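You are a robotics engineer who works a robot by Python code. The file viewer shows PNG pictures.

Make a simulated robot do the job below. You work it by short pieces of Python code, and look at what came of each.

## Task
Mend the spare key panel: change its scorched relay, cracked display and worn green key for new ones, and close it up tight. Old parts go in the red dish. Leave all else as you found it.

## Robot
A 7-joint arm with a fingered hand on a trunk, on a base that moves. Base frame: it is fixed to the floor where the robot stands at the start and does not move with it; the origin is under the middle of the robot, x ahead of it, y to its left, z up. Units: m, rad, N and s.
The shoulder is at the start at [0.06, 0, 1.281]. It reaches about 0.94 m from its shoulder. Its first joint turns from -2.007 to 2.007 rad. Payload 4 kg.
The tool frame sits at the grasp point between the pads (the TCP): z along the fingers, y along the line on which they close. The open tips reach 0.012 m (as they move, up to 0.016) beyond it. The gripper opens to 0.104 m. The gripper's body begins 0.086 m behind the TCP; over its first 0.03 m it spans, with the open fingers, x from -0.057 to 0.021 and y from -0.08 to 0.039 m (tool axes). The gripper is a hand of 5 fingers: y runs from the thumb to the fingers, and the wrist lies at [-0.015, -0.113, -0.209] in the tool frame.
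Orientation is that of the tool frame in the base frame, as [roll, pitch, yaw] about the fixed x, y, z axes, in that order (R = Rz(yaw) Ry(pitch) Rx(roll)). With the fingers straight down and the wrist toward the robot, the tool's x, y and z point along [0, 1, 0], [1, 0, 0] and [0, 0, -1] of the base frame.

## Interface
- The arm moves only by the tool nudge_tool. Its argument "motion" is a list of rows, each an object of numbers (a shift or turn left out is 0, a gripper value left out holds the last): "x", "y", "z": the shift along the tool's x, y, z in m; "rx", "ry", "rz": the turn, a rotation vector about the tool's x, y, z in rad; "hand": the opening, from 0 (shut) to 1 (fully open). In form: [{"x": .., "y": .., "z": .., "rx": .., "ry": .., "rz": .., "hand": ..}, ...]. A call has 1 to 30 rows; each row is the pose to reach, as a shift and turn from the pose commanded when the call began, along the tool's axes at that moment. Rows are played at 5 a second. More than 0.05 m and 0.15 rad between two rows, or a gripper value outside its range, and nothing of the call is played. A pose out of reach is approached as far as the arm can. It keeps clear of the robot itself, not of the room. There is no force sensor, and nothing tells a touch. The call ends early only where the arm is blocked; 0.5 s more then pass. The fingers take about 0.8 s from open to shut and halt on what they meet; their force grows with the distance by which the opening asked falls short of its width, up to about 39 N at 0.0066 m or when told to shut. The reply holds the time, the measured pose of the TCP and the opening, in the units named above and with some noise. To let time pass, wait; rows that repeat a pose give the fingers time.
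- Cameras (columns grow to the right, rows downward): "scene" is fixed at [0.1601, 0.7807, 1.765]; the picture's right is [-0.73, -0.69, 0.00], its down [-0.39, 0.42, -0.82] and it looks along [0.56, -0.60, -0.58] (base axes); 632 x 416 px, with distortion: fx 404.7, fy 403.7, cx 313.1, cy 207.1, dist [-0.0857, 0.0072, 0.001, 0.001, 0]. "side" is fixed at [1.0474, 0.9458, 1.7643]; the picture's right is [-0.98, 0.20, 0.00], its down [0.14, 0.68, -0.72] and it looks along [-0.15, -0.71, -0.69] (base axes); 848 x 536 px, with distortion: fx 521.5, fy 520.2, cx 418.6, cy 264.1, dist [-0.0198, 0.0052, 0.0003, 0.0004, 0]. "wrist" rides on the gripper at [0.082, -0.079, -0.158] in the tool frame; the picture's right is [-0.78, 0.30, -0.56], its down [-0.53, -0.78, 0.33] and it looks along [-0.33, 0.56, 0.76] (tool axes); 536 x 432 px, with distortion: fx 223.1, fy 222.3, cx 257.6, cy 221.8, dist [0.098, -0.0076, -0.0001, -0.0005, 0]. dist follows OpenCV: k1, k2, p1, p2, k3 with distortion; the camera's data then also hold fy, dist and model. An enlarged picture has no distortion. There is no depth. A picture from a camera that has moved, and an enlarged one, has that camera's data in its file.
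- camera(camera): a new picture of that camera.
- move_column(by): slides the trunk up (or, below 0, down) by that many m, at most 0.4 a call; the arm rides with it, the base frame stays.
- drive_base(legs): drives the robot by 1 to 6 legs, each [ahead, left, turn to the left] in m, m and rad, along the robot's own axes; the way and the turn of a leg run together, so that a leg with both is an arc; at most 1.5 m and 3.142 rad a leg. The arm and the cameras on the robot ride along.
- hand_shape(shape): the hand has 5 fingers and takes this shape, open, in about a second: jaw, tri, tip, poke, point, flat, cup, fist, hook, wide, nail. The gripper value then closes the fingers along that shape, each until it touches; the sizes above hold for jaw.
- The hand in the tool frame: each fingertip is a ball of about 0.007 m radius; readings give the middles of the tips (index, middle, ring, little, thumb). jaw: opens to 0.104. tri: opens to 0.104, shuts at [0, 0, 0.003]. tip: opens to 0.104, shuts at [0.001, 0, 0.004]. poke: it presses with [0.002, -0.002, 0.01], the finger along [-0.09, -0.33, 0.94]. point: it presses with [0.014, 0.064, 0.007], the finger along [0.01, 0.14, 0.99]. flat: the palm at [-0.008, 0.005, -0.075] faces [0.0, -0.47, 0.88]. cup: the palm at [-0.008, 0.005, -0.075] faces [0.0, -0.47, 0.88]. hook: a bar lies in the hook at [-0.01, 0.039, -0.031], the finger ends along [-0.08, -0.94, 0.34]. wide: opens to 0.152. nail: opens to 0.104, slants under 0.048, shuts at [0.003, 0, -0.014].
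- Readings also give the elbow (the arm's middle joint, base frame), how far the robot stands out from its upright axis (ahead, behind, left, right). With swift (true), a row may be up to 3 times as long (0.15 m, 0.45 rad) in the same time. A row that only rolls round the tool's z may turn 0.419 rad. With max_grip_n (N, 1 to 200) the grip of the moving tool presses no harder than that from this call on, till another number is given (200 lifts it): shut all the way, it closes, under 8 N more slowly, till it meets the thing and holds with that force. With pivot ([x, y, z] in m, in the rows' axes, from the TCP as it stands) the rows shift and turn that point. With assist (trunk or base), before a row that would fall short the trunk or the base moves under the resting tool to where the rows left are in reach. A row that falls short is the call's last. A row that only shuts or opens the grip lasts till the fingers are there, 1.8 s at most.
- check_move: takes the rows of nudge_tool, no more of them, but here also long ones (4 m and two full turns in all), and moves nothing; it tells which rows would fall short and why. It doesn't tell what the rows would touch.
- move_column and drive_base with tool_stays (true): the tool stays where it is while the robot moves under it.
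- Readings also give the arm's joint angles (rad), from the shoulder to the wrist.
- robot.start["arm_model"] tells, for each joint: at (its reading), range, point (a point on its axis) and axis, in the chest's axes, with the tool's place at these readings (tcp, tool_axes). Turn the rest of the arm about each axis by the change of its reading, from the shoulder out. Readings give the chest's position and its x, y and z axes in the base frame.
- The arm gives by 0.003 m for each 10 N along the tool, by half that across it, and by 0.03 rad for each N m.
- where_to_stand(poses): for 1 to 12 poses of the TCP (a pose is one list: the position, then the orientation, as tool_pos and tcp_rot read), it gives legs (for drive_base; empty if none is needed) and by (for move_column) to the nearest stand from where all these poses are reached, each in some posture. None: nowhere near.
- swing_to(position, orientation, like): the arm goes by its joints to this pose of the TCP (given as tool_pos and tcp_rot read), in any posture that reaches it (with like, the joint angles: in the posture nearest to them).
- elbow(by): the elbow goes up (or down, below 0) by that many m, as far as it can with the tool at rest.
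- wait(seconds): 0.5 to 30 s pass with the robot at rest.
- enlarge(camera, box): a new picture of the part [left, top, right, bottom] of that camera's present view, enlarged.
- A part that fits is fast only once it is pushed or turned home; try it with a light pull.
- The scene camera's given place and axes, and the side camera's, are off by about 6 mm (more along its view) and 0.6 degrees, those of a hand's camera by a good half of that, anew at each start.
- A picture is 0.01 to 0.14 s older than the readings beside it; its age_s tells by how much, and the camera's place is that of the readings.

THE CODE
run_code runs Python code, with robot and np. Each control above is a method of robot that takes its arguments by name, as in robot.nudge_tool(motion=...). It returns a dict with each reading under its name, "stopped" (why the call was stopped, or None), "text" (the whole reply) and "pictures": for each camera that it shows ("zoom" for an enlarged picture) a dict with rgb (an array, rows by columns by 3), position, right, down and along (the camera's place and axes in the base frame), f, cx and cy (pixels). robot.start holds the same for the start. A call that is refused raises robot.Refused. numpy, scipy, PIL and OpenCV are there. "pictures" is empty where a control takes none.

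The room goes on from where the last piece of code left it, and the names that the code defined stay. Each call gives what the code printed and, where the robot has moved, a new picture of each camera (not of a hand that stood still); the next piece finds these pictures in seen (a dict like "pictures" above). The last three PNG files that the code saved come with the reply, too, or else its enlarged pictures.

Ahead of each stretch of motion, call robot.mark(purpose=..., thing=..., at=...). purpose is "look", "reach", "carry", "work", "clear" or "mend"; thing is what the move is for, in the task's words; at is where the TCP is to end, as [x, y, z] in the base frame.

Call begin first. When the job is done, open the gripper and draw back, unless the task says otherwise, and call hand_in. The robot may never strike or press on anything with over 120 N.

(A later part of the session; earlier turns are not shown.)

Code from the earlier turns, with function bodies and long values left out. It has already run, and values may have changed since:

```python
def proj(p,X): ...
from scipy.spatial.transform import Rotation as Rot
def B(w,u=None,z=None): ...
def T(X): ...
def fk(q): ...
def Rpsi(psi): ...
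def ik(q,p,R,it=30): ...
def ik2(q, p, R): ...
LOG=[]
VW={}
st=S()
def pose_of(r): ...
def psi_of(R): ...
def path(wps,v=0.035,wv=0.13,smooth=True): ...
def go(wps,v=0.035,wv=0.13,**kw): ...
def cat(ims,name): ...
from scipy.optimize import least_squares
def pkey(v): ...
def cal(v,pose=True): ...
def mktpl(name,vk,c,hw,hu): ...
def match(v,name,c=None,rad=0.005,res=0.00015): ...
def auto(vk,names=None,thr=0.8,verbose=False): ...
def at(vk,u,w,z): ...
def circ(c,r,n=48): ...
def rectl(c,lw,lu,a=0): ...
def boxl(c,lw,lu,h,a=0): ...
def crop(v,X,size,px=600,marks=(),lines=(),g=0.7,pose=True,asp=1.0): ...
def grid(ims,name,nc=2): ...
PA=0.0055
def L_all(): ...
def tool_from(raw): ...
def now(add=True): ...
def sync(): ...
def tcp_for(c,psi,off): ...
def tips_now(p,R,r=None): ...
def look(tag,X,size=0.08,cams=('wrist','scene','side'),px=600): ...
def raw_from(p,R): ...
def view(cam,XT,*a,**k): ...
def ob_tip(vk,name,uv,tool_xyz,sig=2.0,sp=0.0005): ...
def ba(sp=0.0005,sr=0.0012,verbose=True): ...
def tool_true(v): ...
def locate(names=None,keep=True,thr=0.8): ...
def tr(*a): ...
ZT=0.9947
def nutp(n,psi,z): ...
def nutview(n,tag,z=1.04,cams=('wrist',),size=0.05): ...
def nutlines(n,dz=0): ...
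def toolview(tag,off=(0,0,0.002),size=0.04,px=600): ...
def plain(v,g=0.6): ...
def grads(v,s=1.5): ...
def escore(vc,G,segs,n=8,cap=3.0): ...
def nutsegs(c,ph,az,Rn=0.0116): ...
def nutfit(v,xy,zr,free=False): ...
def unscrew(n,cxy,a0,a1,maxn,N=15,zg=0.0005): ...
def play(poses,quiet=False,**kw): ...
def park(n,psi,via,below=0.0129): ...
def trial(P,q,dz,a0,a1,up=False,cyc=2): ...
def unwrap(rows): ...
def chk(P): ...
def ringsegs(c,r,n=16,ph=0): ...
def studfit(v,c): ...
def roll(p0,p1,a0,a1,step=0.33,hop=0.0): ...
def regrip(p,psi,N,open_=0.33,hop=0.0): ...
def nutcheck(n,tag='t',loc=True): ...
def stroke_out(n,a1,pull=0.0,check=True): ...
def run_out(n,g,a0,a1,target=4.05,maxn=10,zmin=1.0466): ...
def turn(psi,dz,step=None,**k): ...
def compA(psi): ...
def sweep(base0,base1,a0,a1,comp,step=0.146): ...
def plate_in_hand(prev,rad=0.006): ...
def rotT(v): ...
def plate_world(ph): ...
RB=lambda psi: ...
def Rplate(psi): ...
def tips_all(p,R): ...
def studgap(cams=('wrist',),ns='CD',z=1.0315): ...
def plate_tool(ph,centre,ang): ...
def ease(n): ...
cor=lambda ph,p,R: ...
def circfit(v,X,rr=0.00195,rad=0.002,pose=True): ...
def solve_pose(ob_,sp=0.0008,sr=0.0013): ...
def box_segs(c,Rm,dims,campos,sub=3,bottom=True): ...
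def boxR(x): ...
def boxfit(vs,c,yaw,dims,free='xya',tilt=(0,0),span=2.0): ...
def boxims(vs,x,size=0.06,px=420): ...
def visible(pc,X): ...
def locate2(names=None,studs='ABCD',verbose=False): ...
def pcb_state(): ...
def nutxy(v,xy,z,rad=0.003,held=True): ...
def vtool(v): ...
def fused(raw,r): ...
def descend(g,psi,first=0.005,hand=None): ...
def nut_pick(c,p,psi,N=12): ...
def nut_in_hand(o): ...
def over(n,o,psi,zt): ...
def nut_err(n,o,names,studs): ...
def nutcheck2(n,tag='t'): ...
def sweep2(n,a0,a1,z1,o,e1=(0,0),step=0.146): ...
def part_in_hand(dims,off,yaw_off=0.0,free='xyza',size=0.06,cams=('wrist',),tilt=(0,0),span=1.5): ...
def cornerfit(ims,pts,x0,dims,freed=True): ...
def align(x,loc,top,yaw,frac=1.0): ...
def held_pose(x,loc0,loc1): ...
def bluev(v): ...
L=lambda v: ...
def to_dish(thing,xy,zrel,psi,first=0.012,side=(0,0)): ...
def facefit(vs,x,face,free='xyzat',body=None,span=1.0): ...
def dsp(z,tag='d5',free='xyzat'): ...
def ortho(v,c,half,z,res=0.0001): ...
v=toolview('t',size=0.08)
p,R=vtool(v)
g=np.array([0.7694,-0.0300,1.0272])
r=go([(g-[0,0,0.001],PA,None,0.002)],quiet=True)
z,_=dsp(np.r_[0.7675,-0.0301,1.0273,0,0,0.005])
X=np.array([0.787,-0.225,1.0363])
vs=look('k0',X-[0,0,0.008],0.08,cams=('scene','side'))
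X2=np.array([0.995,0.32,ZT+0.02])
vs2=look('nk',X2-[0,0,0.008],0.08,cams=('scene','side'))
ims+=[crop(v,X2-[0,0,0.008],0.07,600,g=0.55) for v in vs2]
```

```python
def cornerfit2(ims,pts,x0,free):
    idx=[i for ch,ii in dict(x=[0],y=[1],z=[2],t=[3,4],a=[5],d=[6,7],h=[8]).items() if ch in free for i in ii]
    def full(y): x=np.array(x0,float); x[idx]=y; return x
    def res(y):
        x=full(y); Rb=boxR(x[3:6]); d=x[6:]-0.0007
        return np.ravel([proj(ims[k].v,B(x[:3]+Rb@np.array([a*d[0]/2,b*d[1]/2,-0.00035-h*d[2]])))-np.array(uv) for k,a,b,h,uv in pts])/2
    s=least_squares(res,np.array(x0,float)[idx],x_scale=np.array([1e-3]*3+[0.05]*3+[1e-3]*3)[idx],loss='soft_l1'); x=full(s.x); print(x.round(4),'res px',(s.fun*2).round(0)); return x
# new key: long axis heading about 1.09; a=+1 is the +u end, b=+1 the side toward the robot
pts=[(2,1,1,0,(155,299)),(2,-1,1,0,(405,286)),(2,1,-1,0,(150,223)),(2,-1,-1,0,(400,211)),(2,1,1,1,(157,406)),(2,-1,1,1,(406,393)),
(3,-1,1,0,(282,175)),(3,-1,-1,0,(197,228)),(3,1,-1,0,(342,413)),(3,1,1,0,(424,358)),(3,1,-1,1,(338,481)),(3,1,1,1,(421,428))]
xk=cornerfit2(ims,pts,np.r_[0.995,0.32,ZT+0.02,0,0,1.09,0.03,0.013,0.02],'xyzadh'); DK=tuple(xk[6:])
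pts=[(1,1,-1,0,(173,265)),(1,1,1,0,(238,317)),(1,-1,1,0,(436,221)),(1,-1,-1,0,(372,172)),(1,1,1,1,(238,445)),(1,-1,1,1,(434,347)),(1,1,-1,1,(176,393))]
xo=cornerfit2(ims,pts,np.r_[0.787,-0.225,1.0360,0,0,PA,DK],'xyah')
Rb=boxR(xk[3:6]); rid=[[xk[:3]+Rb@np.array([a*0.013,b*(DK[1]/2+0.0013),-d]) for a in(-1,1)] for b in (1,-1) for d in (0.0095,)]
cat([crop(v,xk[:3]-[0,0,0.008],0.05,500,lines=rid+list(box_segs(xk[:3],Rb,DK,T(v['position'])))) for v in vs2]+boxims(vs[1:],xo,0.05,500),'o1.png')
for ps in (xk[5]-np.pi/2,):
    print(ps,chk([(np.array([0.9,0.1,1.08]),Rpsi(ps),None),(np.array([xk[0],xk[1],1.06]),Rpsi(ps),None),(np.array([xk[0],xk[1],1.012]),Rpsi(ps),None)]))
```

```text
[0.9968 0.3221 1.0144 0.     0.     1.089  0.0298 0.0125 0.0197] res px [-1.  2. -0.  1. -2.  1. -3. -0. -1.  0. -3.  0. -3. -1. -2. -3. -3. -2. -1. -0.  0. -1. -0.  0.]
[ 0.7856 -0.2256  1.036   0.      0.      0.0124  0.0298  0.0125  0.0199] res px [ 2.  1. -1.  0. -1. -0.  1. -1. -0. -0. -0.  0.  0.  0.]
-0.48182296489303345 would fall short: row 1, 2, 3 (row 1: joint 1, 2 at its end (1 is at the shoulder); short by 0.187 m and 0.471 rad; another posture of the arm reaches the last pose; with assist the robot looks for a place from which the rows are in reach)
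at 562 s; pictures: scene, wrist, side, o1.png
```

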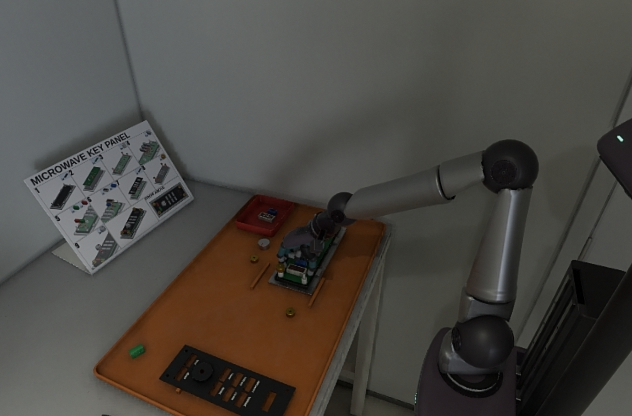

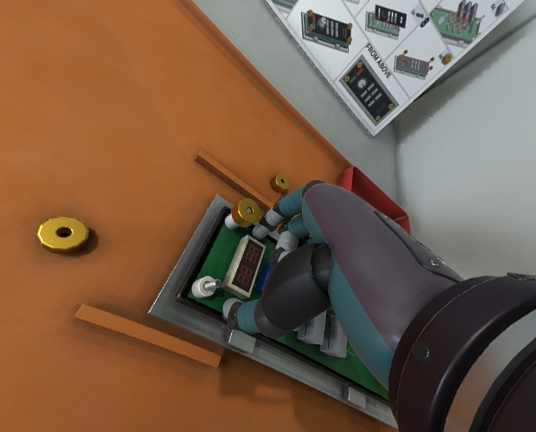

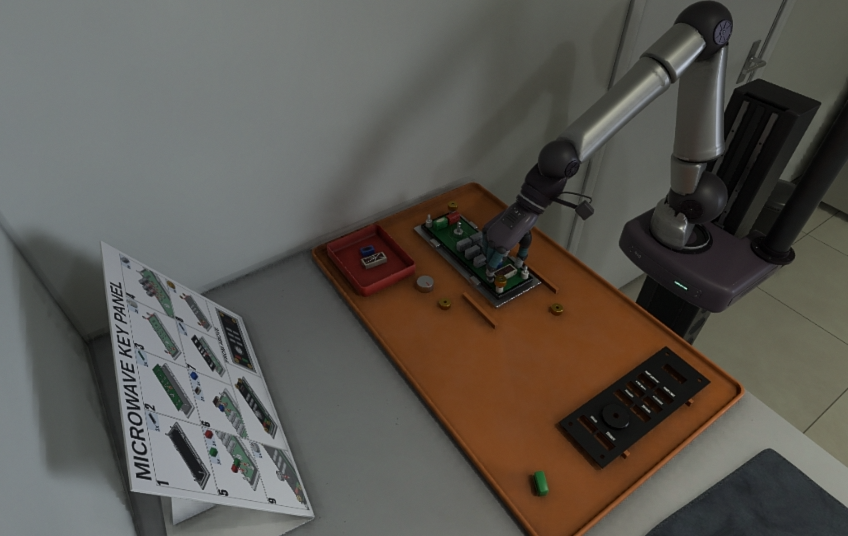

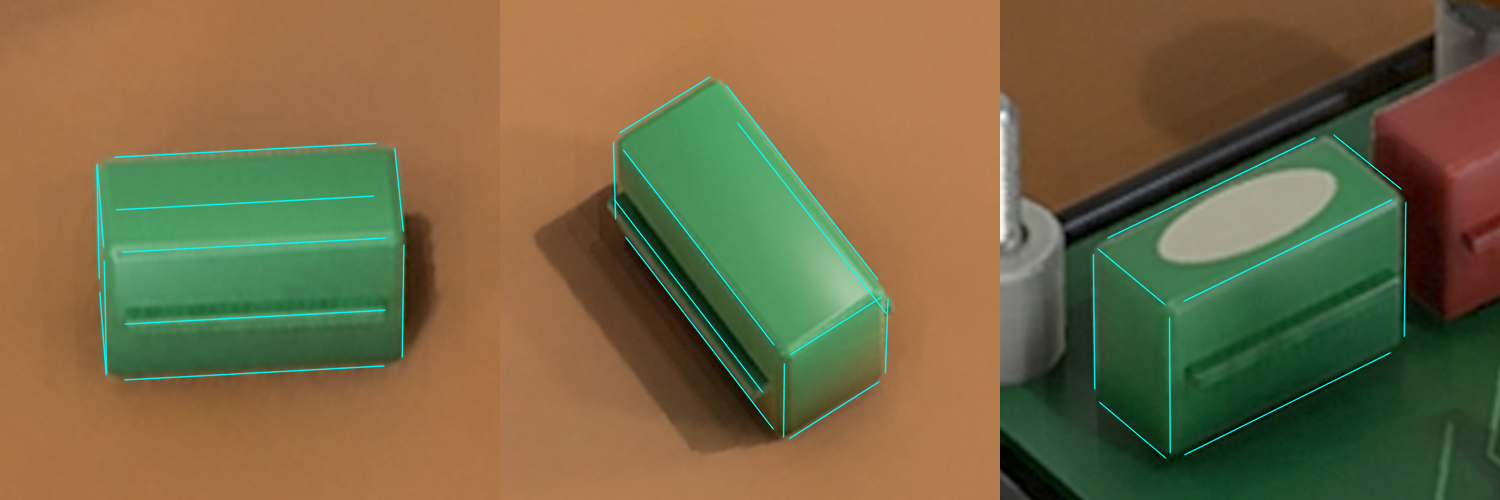

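```python
r=st.last; print(r['joint angles'],T(np.array(r['elbow'])))
am=robot.start['arm_model']; print(am if len(str(am))<2500 else list(am))
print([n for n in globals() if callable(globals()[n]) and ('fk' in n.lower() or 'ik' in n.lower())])
aK=-np.pi/2+PA
print(chk(path([(st.p+[0,0,0.03],PA),([0.78,-0.2,1.08],aK),([0.785,-0.2256,1.028],aK)],wv=0.145)))
```

```text
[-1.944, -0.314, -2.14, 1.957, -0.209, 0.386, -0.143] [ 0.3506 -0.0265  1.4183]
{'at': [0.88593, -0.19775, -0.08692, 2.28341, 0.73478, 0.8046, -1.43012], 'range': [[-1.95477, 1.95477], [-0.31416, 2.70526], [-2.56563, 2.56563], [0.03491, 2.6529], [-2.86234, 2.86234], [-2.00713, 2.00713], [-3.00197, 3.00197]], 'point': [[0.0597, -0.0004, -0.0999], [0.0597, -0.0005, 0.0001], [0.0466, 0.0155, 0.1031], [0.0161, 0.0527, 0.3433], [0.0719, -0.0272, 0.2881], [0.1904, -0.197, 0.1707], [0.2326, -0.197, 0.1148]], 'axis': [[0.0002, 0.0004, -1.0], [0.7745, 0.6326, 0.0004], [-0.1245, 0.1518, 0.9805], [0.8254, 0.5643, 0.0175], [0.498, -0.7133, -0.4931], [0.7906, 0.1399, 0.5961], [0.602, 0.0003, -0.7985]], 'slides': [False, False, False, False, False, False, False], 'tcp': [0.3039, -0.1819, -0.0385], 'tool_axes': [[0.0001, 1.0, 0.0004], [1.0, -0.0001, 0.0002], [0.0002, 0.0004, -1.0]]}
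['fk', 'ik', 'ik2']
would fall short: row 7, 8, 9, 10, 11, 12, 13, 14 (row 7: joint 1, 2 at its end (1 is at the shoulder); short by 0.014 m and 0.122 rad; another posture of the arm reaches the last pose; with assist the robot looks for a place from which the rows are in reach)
at 562 s; pictures: scene, wrist, side
```

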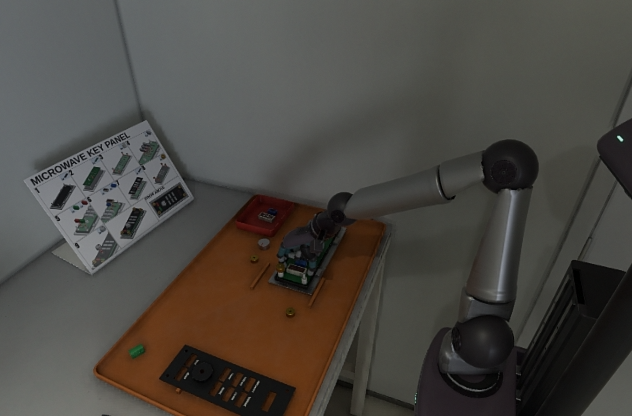

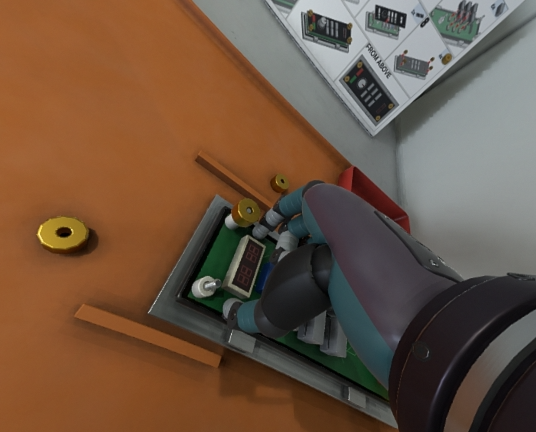

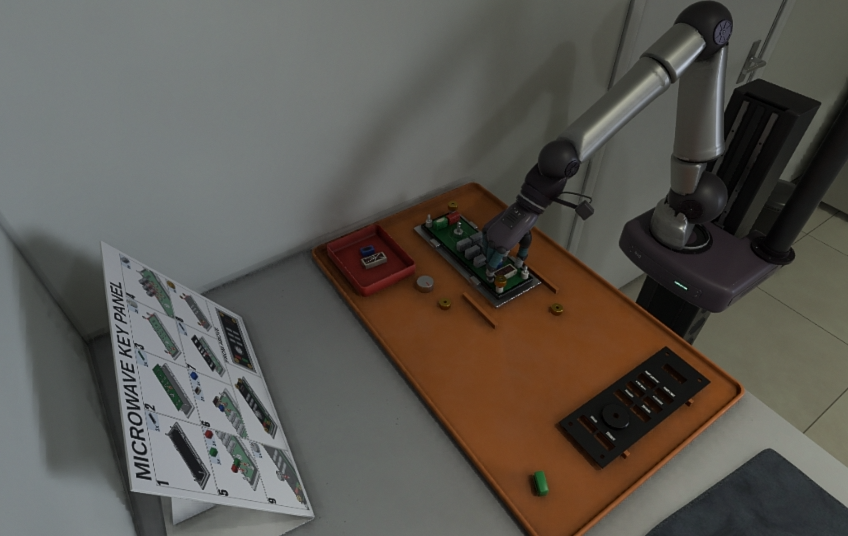

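```python
CP=np.array(r['chest position']); CA=np.array(r['chest axes']).T
toC=lambda p,R:(CA.T@(B(p)-CP),CA.T@R)
def fkT(q):
    p,R,ps,ax=fk(q); return T(CP+CA@p),CA@R,np.array([T(CP+CA@x) for x in ps])
qn=np.array(r['joint angles']); print(fkT(qn)[0],st.p)
L2=[(np.linalg.norm(pose_of(l)[0]-[0.79,-0.23,1.06])+0.1*abs(psi_of(pose_of(l)[1])-aK),l['joint angles'],pose_of(l)[0],psi_of(pose_of(l)[1])) for l in LOG if 'joint angles' in l]
for a in sorted(L2,key=lambda a:a[0])[:3]: print(a)
qref=np.array(sorted(L2,key=lambda a:a[0])[0][1])
HP=np.array([[0,0.03,0.01],[0,-0.03,0.01],[-0.058,0.05,-0.08],[0.024,0.05,-0.08],[0.082,-0.079,-0.158],[0.11,-0.10,-0.18]])
def simswing(qa,qb):
    o=[]
    for s in np.linspace(0,1,41):
        p,R,ps=fkT(qa+(qb-qa)*s); H=np.array([p+T(R@h) for h in HP]); o.append(np.r_[p,H[:,2].min(),H[:,1].min(),ps[5],ps[3]])
    o=np.array(o); print('  hand zmin %.3f umin %.3f wrist umin %.3f elbow umin %.3f'%(o[:,3].min(),o[:,4].min(),o[:,6].min(),o[:,9].min())); return o
for ps_,pe,pse in [([0.77,-0.03,1.10],[0.785,-0.20,1.11],aK),([0.77,-0.03,1.10],[0.785,-0.15,1.11],-1.0),([0.77,-0.03,1.10],[0.78,-0.08,1.11],-0.5)]:
    qa,e=ik(qn,*toC(np.array(ps_),Rpsi(PA))); qb,e2=ik2(qref,*toC(np.array(pe),Rpsi(pse))); print(qa.round(2),round(e,4),qb.round(2),round(e2,4)); o=simswing(qa,qb); print(o[::5,:3].round(3).tolist())
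print(chk(path([([0.77,-0.03,1.10],PA)])))
```

```text
[ 0.7667 -0.0313  1.03  ] [ 0.7694 -0.03    1.0262]
(np.float64(0.05369195355673155), [0.574, 0.428, 0.354, 1.571, -0.867, 1.138, 1.674], array([ 0.7693, -0.1806,  1.0568]), np.float64(-1.5647947341402257))
(np.float64(0.05454996952967996), [0.569, 0.405, 0.344, 1.559, -0.853, 1.154, 1.644], array([ 0.7688, -0.1819,  1.0724]), np.float64(-1.5598069198429187))
(np.float64(0.056462921364270315), [0.567, 0.433, 0.34, 1.595, -0.883, 1.112, 1.696], array([ 0.7655, -0.1812,  1.0481]), np.float64(-1.5598059197411336))
[-1.78 -0.22 -1.97  1.83 -0.08  0.59 -0.22] 0.0 [ 0.54  0.43  0.3   1.4  -0.79  1.23  1.52] 0.0
  hand zmin 1.090 umin -0.250 wrist umin -0.087 elbow umin -0.005
[[0.77, -0.03, 1.1], [0.766, -0.044, 1.149], [0.764, -0.053, 1.181], [0.765, -0.062, 1.195], [0.772, -0.075, 1.192], [0.78, -0.095, 1.176], [0.787, -0.123, 1.152], [0.789, -0.158, 1.128], [0.785, -0.2, 1.11]]
[-1.78 -0.22 -1.97  1.83 -0.08  0.59 -0.22] 0.0 [ 0.68  0.27  0.43  1.63 -0.7   0.86  1.07] 0.0
  hand zmin 1.090 umin -0.223 wrist umin -0.063 elbow umin -0.005
[[0.77, -0.03, 1.1], [0.767, -0.043, 1.141], [0.764, -0.052, 1.168], [0.765, -0.061, 1.179], [0.769, -0.071, 1.176], [0.775, -0.085, 1.162], [0.78, -0.103, 1.142], [0.784, -0.125, 1.122], [0.785, -0.15, 1.11]]
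[-1.78 -0.22 -1.97  1.83 -0.08  0.59 -0.22] 0.0 [ 0.81  0.15  0.57  1.77 -0.37  0.64  0.46] 0.0
  hand zmin 1.090 umin -0.155 wrist umin -0.046 elbow umin -0.005
[[0.77, -0.03, 1.1], [0.768, -0.038, 1.137], [0.765, -0.042, 1.162], [0.766, -0.045, 1.172], [0.768, -0.048, 1.169], [0.772, -0.053, 1.156], [0.776, -0.061, 1.138], [0.779, -0.07, 1.12], [0.78, -0.08, 1.11]]
every row is in reach
at 562 s; pictures: scene, wrist, side
```

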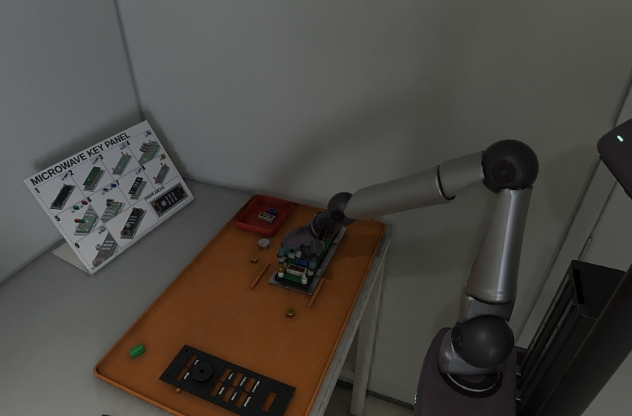

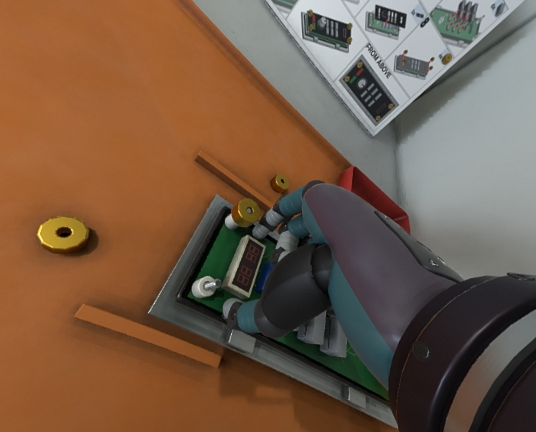

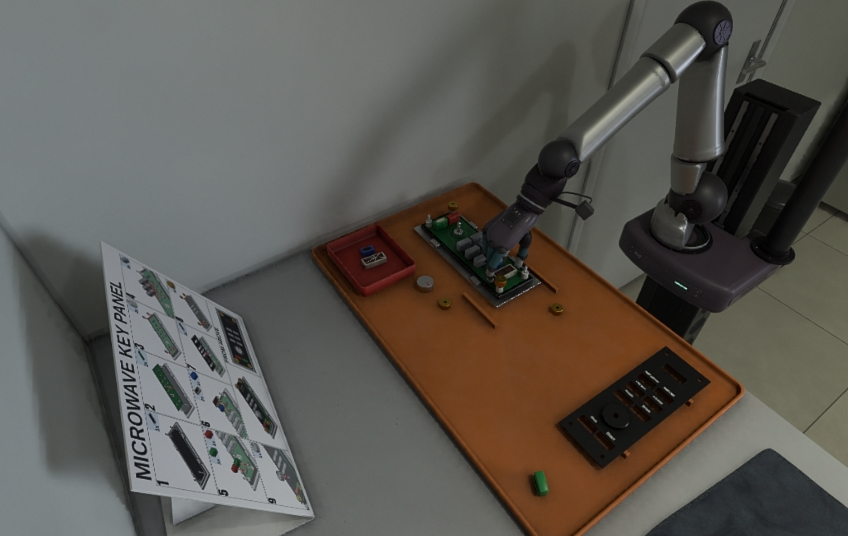

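```python
GK=np.array([0.7848,-0.2256,1.0280])
r=go([(st.p+[0,0,0.022],PA,None,0.012),([0.77,-0.032,1.10],PA,0.27,0.03)])
robot.mark(purpose='reach',thing='worn green key',at=B(GK).tolist())
pe=np.array([0.785,-0.21,1.105]); qb,e2=ik2(qref,*toC(pe,Rpsi(aK)))
r=robot.swing_to(position=B(pe).tolist(),orientation=Rot.from_matrix(Rpsi(aK)).as_euler('xyz').tolist(),like=qb.tolist())
LOG.append({k:v for k,v in r.items() if k!='pictures'}); st.last=r; st.p=pe.copy(); st.R=Rpsi(aK); st.psi=aK
print(r['text'][:420]); print(pose_of(r)[0],psi_of(pose_of(r)[1]))
```

```text
t=563.4 [ 0.7681 -0.0317  1.1019] psi 0.009 gap 0.0314 err mm [-1.9  0.3  1.9] mrad [-4. -5.  4.] 
clock: 568.3
tool_pos: [0.8066, 0.097, 1.1058]
tcp_rot: [3.141, 0.001, 0.385]
finger_gap: 0.0282
shape: tip
fingertips: [[0.0008, 0.0213, 0.0041], [-0.0085, -0.0031, -0.0473], [-0.0253, -0.0077, -0.0558], [-0.0363, -0.0092, -0.0609], [-0.0001, -0.0219, 0.0028]]
joint angles: [0.52, 0.442, 0.234, 1.395, -0.771, 1.197, 1.497]
elbow: [0.4115, 0.1629, 1.4023]
trunk travel left (down, up): [-0.665, 0.325]
robot x, y, head
[ 0.7848 -0.2099  1.1058] -1.5667957341413363
at 568 s; pictures: scene, wrist, side
```

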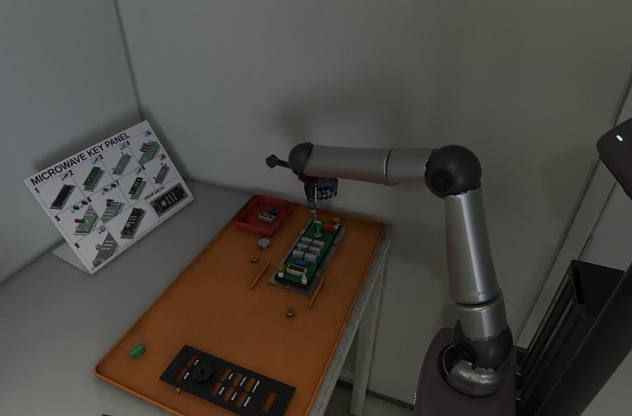

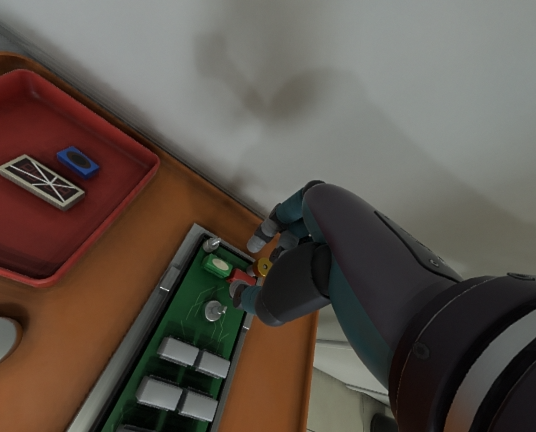

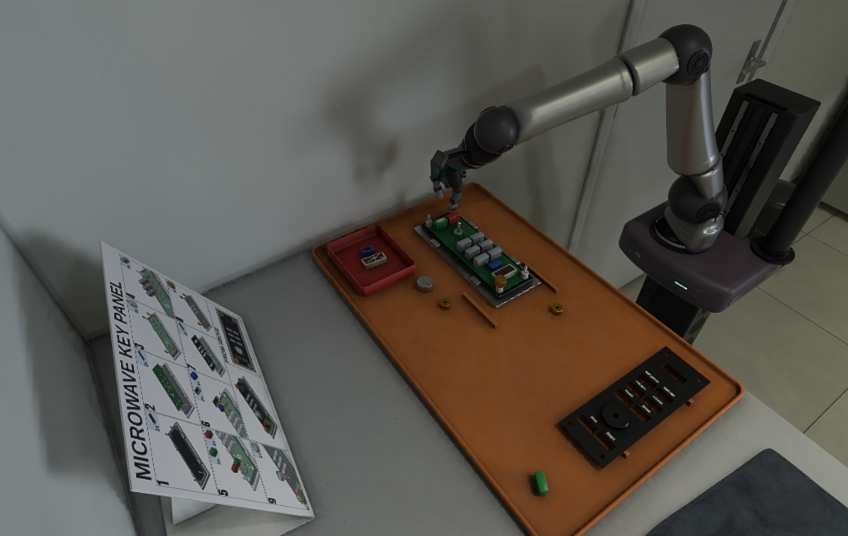

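```python
vs=look('k1',xo[:3]-[0,0,0.008],0.08,cams=('scene','side'))
xo=boxfit(vs,xo[:3],PA,DK,'xyza',span=0.8); ims=boxims(vs,xo,0.06,420)
GK=np.array([xo[0]-0.0012,xo[1]-0.0003,1.0280])
r=go([(GK+[0,0.002,0.045],aK,0.25,0.02),(GK+[0,0,0.023],aK,None,0.011)])
locate2(None,'A')
v=view('wrist',xo[:3]-[0,0,0.008],0.08,600); VW['k1wr']=v; p,R=vtool(v); x=boxfit([v],xo[:3],PA,DK,'xya',span=1.5); print(tips_all(p,R))
cat(ims+boxims([v],x,0.07,420)+[plain(view('side',xo[:3],0.09,420))],'o1.png')
```

```text
box top [ 0.7857 -0.2259  1.0362] tilt [0. 0.] yaw -0.0048 dims [29.8 12.5 19.7] score 1.21
t=569.7 [ 0.7855 -0.2276  1.0506] psi -1.565 gap 0.0278 err mm [ 1.  -1.4 -0.4] mrad [-3.  1.  1.] 
   located [ 0.7849 -0.2277  1.05  ] psi -1.5662 tilt [-0.0015 -0.0026] vs cmd [ 0.4 -1.5 -1. ] vs reading [-0.5 -0.1 -0.6] ['q8', 'sA'] rms mm 0.24
   box top [ 0.7861 -0.2246  1.0362] tilt [0. 0.] yaw 0.0045 dims [29.8 12.5 19.7] score 1.22
[[ 0.7853 -0.2478  1.0463]
 [ 0.7761 -0.224   1.0971]
 [ 0.7598 -0.2202  1.1053]
 [ 0.7497 -0.2187  1.1115]
 [ 0.7846 -0.207   1.0464]]
at 570 s; pictures: scene, wrist, side, o1.png
```

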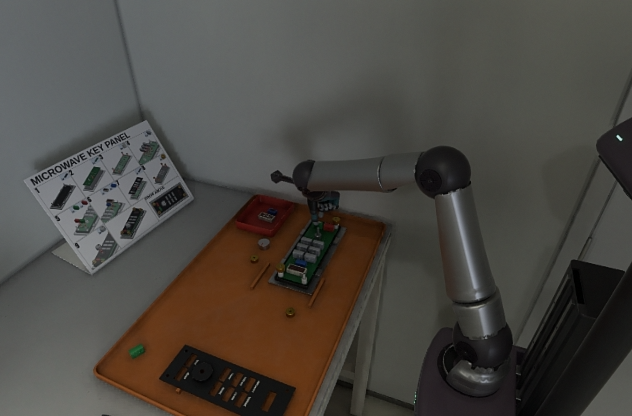

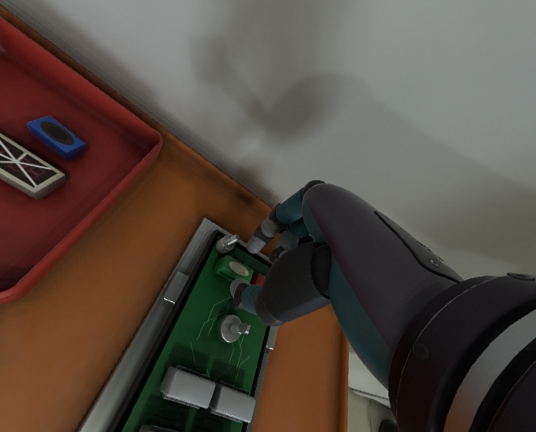

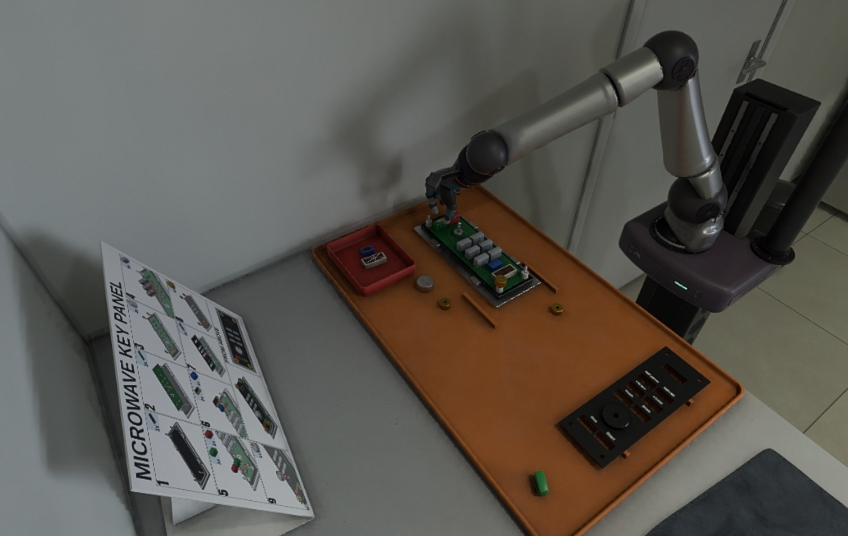

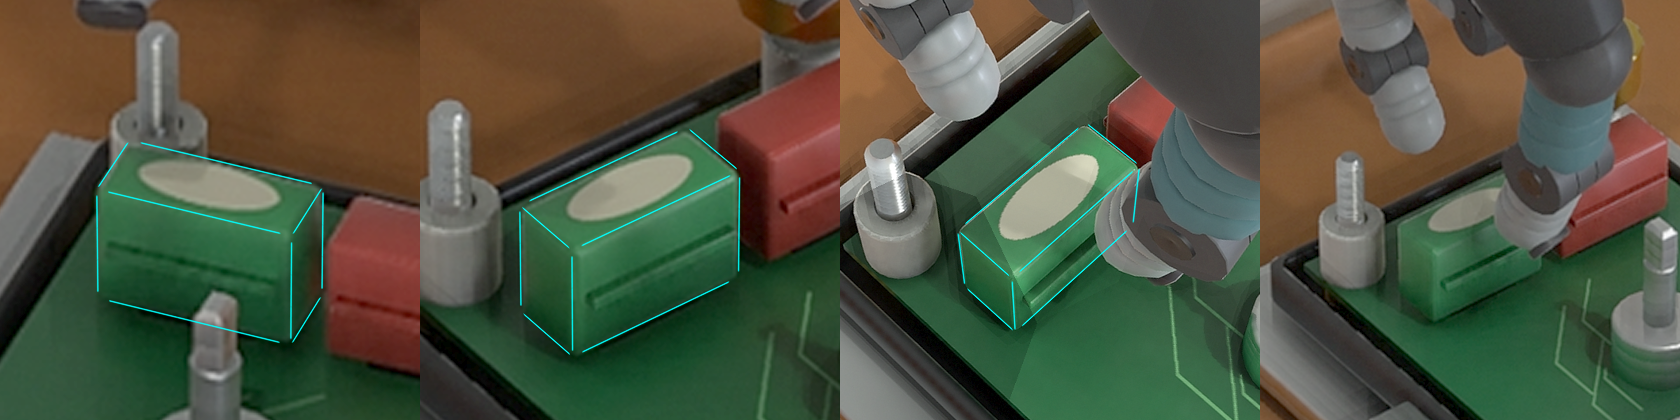

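```python
g=st.p+[0.0002,0.0026,0]; g[2]=1.0286
r=go([(g+[0,0,0.017],aK,0.23,0.005),(g+[0,0,0.004],aK,None,0.007),(g,aK,None,0.003)],quiet=True)
r=play([(st.p,st.R,0.0)],max_grip_n=20); print(r['fingertips'])
robot.mark(purpose='work',thing='worn green key',at=B(g+[0,0,0.02]).tolist())
r=go([(g+[0,0,0.007],aK,None,0.002),(g+[0,0,0.017],aK,None,0.0012)]); print(r['fingertips'])
vs=look('k2',xo[:3],0.1); cat([crop(v,xo[:3],0.09,520) for v in vs],'o1.png')
```

```text
t=572.7 [ 0.7852 -0.2246  1.0281] psi -1.566 gap 0.0118 err mm [ 0.5 -1.  -0.5] mrad [-2.  1. -0.] 
[[0.002, 0.0108, 0.0029], [-0.0078, -0.0025, -0.0525], [-0.0243, -0.0065, -0.0609], [-0.0359, -0.008, -0.0662], [0.0003, -0.0113, 0.0019]]
t=576.0 [ 0.7837 -0.2239  1.0458] psi -1.566 gap 0.0117 err mm [-1.  -0.3  0.2] mrad [-2. -1. -1.] 
[[0.0008, 0.0108, 0.0029], [-0.008, -0.0019, -0.0589], [-0.0239, -0.0058, -0.064], [-0.0372, -0.0055, -0.0703], [0.0047, -0.0113, 0.0016]]
at 576 s; pictures: scene, wrist, side, o1.png
```

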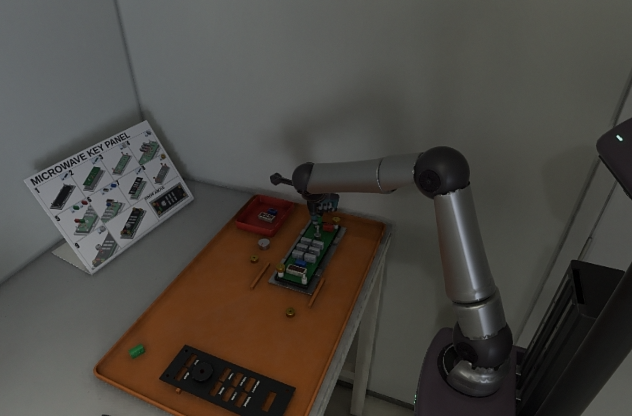

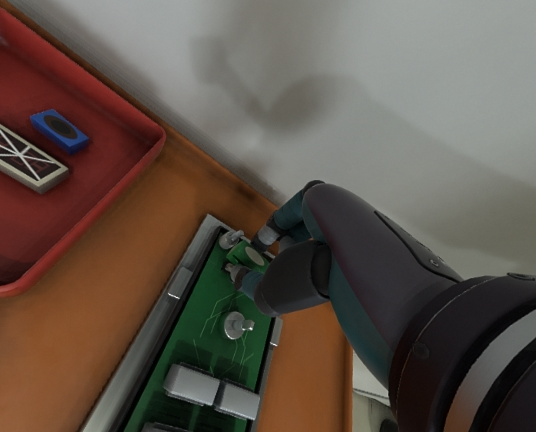

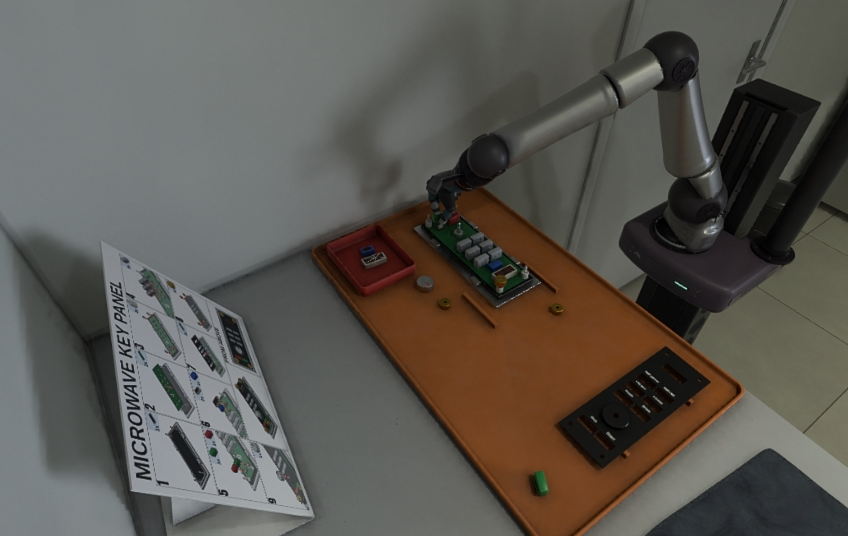

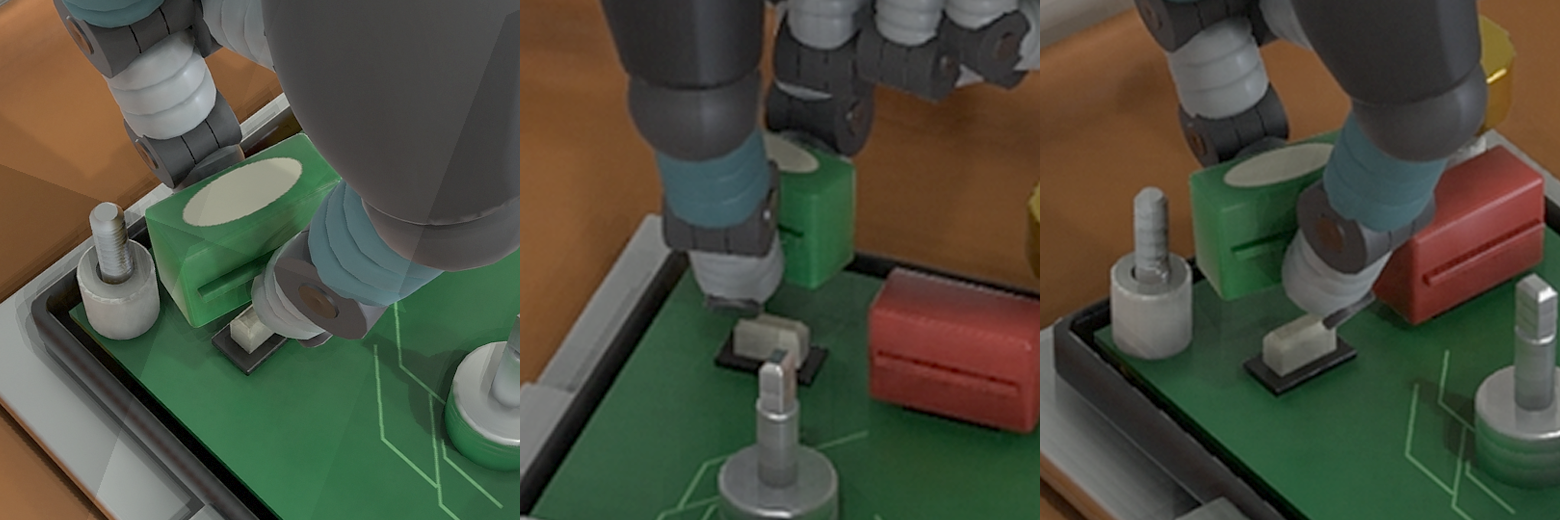

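```python
X=[0.955,-0.23,1.0]
L=[rectl(np.array([0.955,-0.24,1.025]),0.128,0.158,0.0),rectl(np.array([0.955,-0.19,ZT+0.003]),0.016,0.030,-0.15)]
cat([crop(view(c,X,0.24,700),X,0.22,600,lines=L) for c in ('scene','side','wrist')],'o1.png')
```

```text
at 576 s; pictures: o1.png
```

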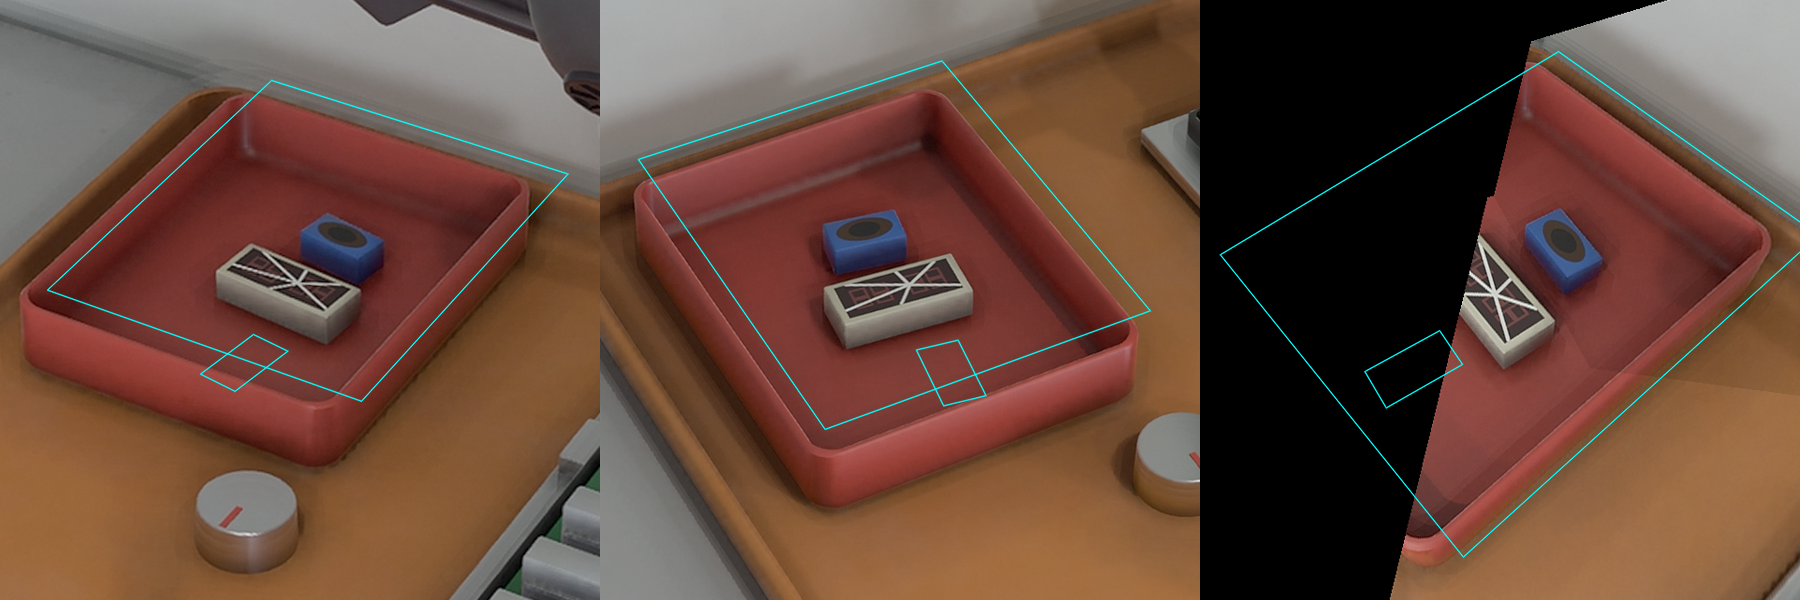

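```python
g=np.array([0.957,-0.187,1.0105]); robot.mark(purpose='carry',thing='worn green key',at=B(g).tolist())
p0=st.p.copy()
r=go([(p0+[0,0,0.012],aK,None,0.012),(p0+[0.008,0.003,0.035],aK+0.06,None,0.02)],max_grip_n=12)
if r['finger_gap']>0.008:
    wps=[([0.945,-0.19,1.068],-0.48),(g+[0,0,0.022],-0.42,None,0.025),(g+[0,0,0.004],-0.42,None,0.01),(g,-0.42,None,0.004)]
    r=go(wps,wv=0.145); st.psi=-0.42
X=st.p-[0,0,0.002]
ims=[crop(view(c,X,0.14,500),X,0.11,450) for c in ('wrist','side')]
X=np.array([0.7857,-0.2259,1.023]); vs=look('h2',X,0.05,cams=('scene','side'))
xs=boxfit(vs,[0.7857,-0.2259,1.0162],PA,(0.017,0.010,0.001),'xyzd',span=0.8)
xt=boxfit(vs,[0.7857,-0.2259,1.0235],PA,(0.012,0.004,0.0073),'xyzdh',span=0.8)
ims+=[crop(v,X-[0,0,0.004],0.035,450,g=0.5) for v in vs]+[crop(v,X-[0,0,0.004],0.035,450,g=0.5,lines=list(box_segs(xt[:3],boxR(xt[3:6]),xt[6:],T(v['position'])))+[rectl(xs[:3],xs[6],xs[7],PA)]) for v in vs]
grid(ims,'o1.png',2)
a1=xk[5]-np.pi/2
print(chk(path([(st.p+[0,0,0.06],a1),([xk[0],xk[1],1.07],a1),([xk[0],xk[1],1.012],a1)],v=0.045)))
```

```text
t=577.2 [ 0.7921 -0.2206  1.0815] psi -1.507 gap 0.012 err mm [-0.6  0.   0.9] mrad [-3.  4. -1.] 
t=580.3 [ 0.9584 -0.1888  1.0106] psi -0.417 gap 0.0121 err mm [ 1.4 -1.8  0.1] mrad [1. 2. 3.] 
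   box top [ 0.7869 -0.226   1.0146] tilt [0. 0.] yaw 0.0055 dims [17.6 10.1  1. ] score 0.89
   box top [ 0.7867 -0.2243  1.0222] tilt [0. 0.] yaw 0.0055 dims [12.1  5.5  5.8] score 1.05
every row is in reach
at 580 s; pictures: scene, wrist, side, o1.png
```

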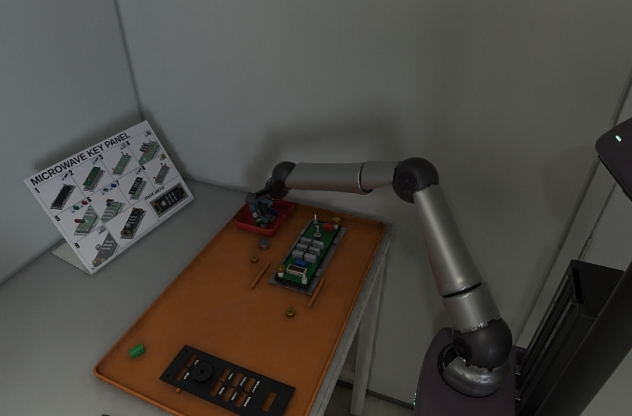

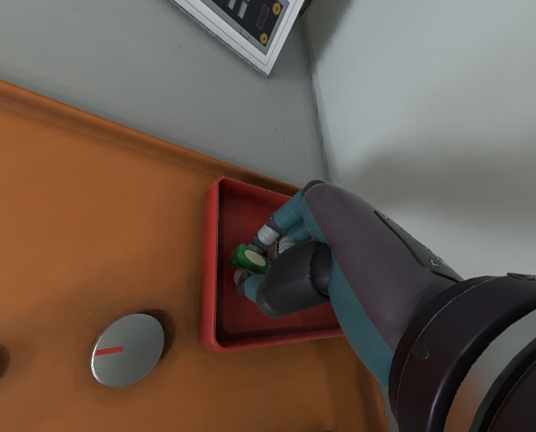

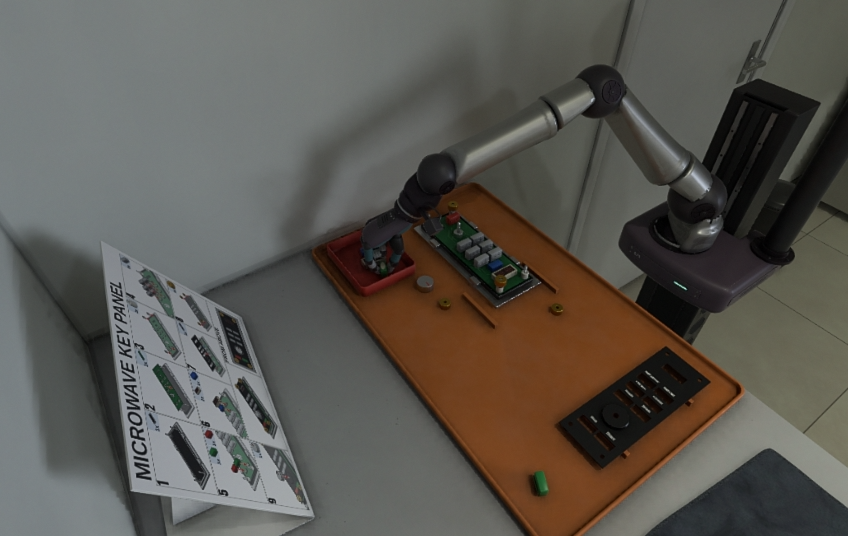

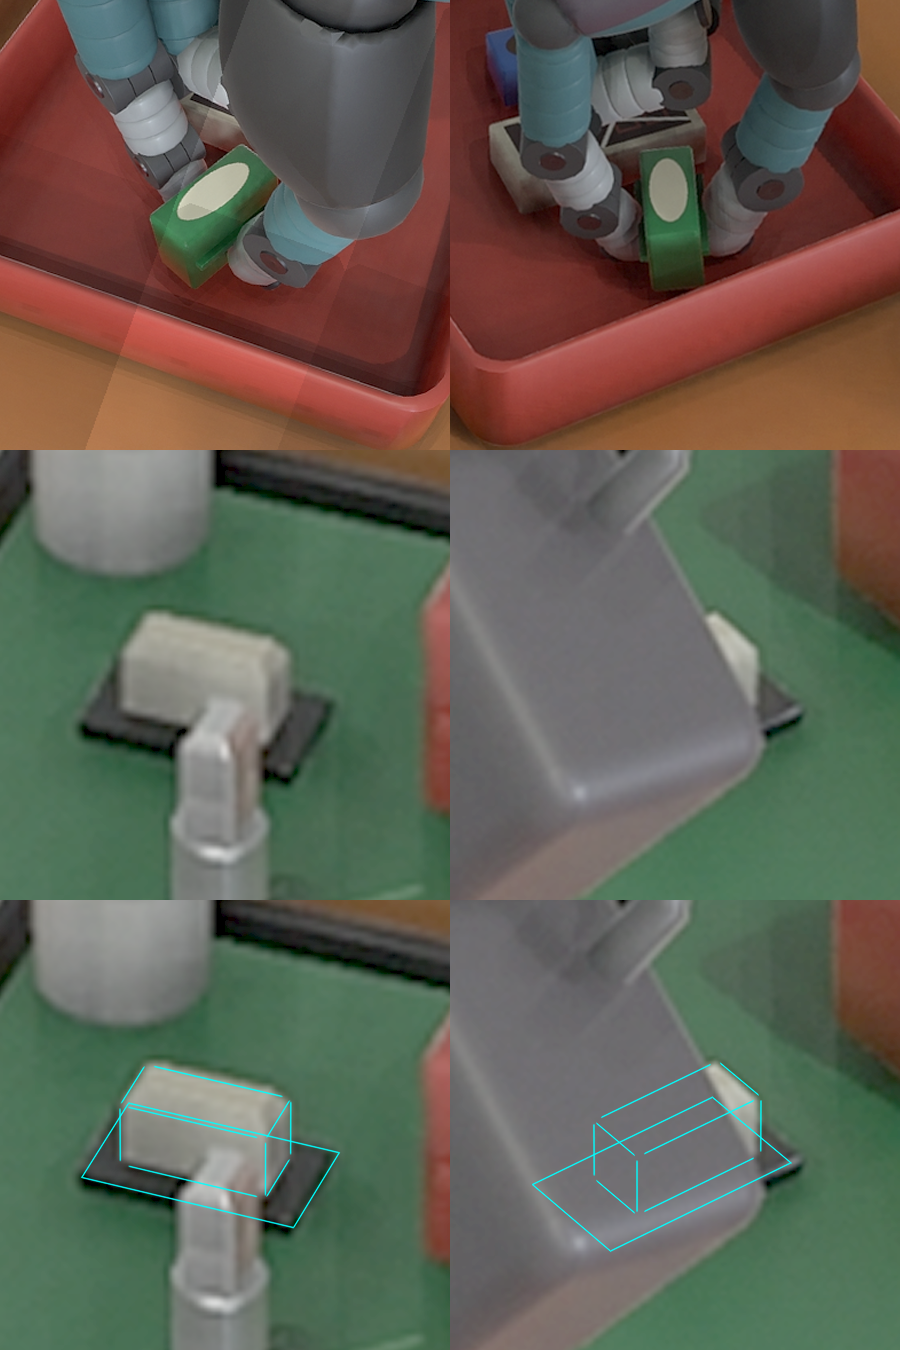

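```python
robot.mark(purpose='clear',thing='worn green key',at=B(st.p+[0,0,0.04]).tolist())
p0=st.p.copy(); a0=st.psi
play([(p0-[0,0,0.001],st.R,None),(p0-[0,0,0.001],st.R,0.22)],quiet=True)
G=np.array([xk[0],xk[1],ZT+0.0197-0.0008])
robot.mark(purpose='reach',thing='new green key',at=B(G).tolist())
wps=[(p0+[0,0,0.028],a0,0.24,0.014),([0.958,-0.165,1.07],a0,None,0.03),([xk[0]-0.003,xk[1]-0.025,1.065],a1,0.26,0.042),(G+[0,0,0.032],a1,None,0.02),(G+[0,0,0.016],a1,None,0.008)]
print(chk(path(wps,wv=0.145))); r=go(wps,wv=0.145); st.psi=a1
v=view('wrist',xk[:3]-[0,0,0.006],0.07,600); p,R=vtool(v); x=boxfit([v],xk[:3],xk[5],DK,'xya',span=3); print(p,psi_of(R),T(R[:,2])); print(tips_all(p,R))
ims=boxims([v],x,0.07,450)+[plain(view('side',xk[:3],0.1,450)),plain(view('side',[0.955,-0.23,1.0],0.16,450))]
X=np.array([0.7857,-0.2259,1.023]); vs=look('h2',X,0.05,cams=('scene','side'))
xt=boxfit(vs,[0.7863,-0.2255,1.0225],PA,(0.012,0.005,0.006),'xyz',span=0.8)
ims+=[crop(v,X-[0,0,0.004],0.035,450,g=0.5,lines=list(box_segs(xt[:3],boxR(xt[3:6]),xt[6:],T(v['position'])))) for v in vs]
grid(ims,'o1.png',3)
```

```text
every row is in reach
t=587.7 [0.9984 0.3205 1.0297] psi -0.481 gap 0.025 err mm [ 1.6 -1.6  0.1] mrad [-1. -0.  1.] 
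   box top [0.998  0.3225 1.0144] tilt [0. 0.] yaw 1.0779 dims [29.8 12.5 19.7] score 1.02
[0.9989 0.3208 1.0282] -0.48132443184554585 [-0.0006 -0.0017 -1.    ]
[[1.0172 0.3104 1.0239]
 [0.991  0.3145 1.0751]
 [0.9809 0.3023 1.0839]
 [0.9746 0.2926 1.0903]
 [0.9806 0.3309 1.0253]]
   box top [ 0.7868 -0.2245  1.022 ] tilt [0. 0.] yaw 0.0055 dims [12.  5.  6.] score 1.62
at 588 s; pictures: scene, wrist, side, o1.png
```

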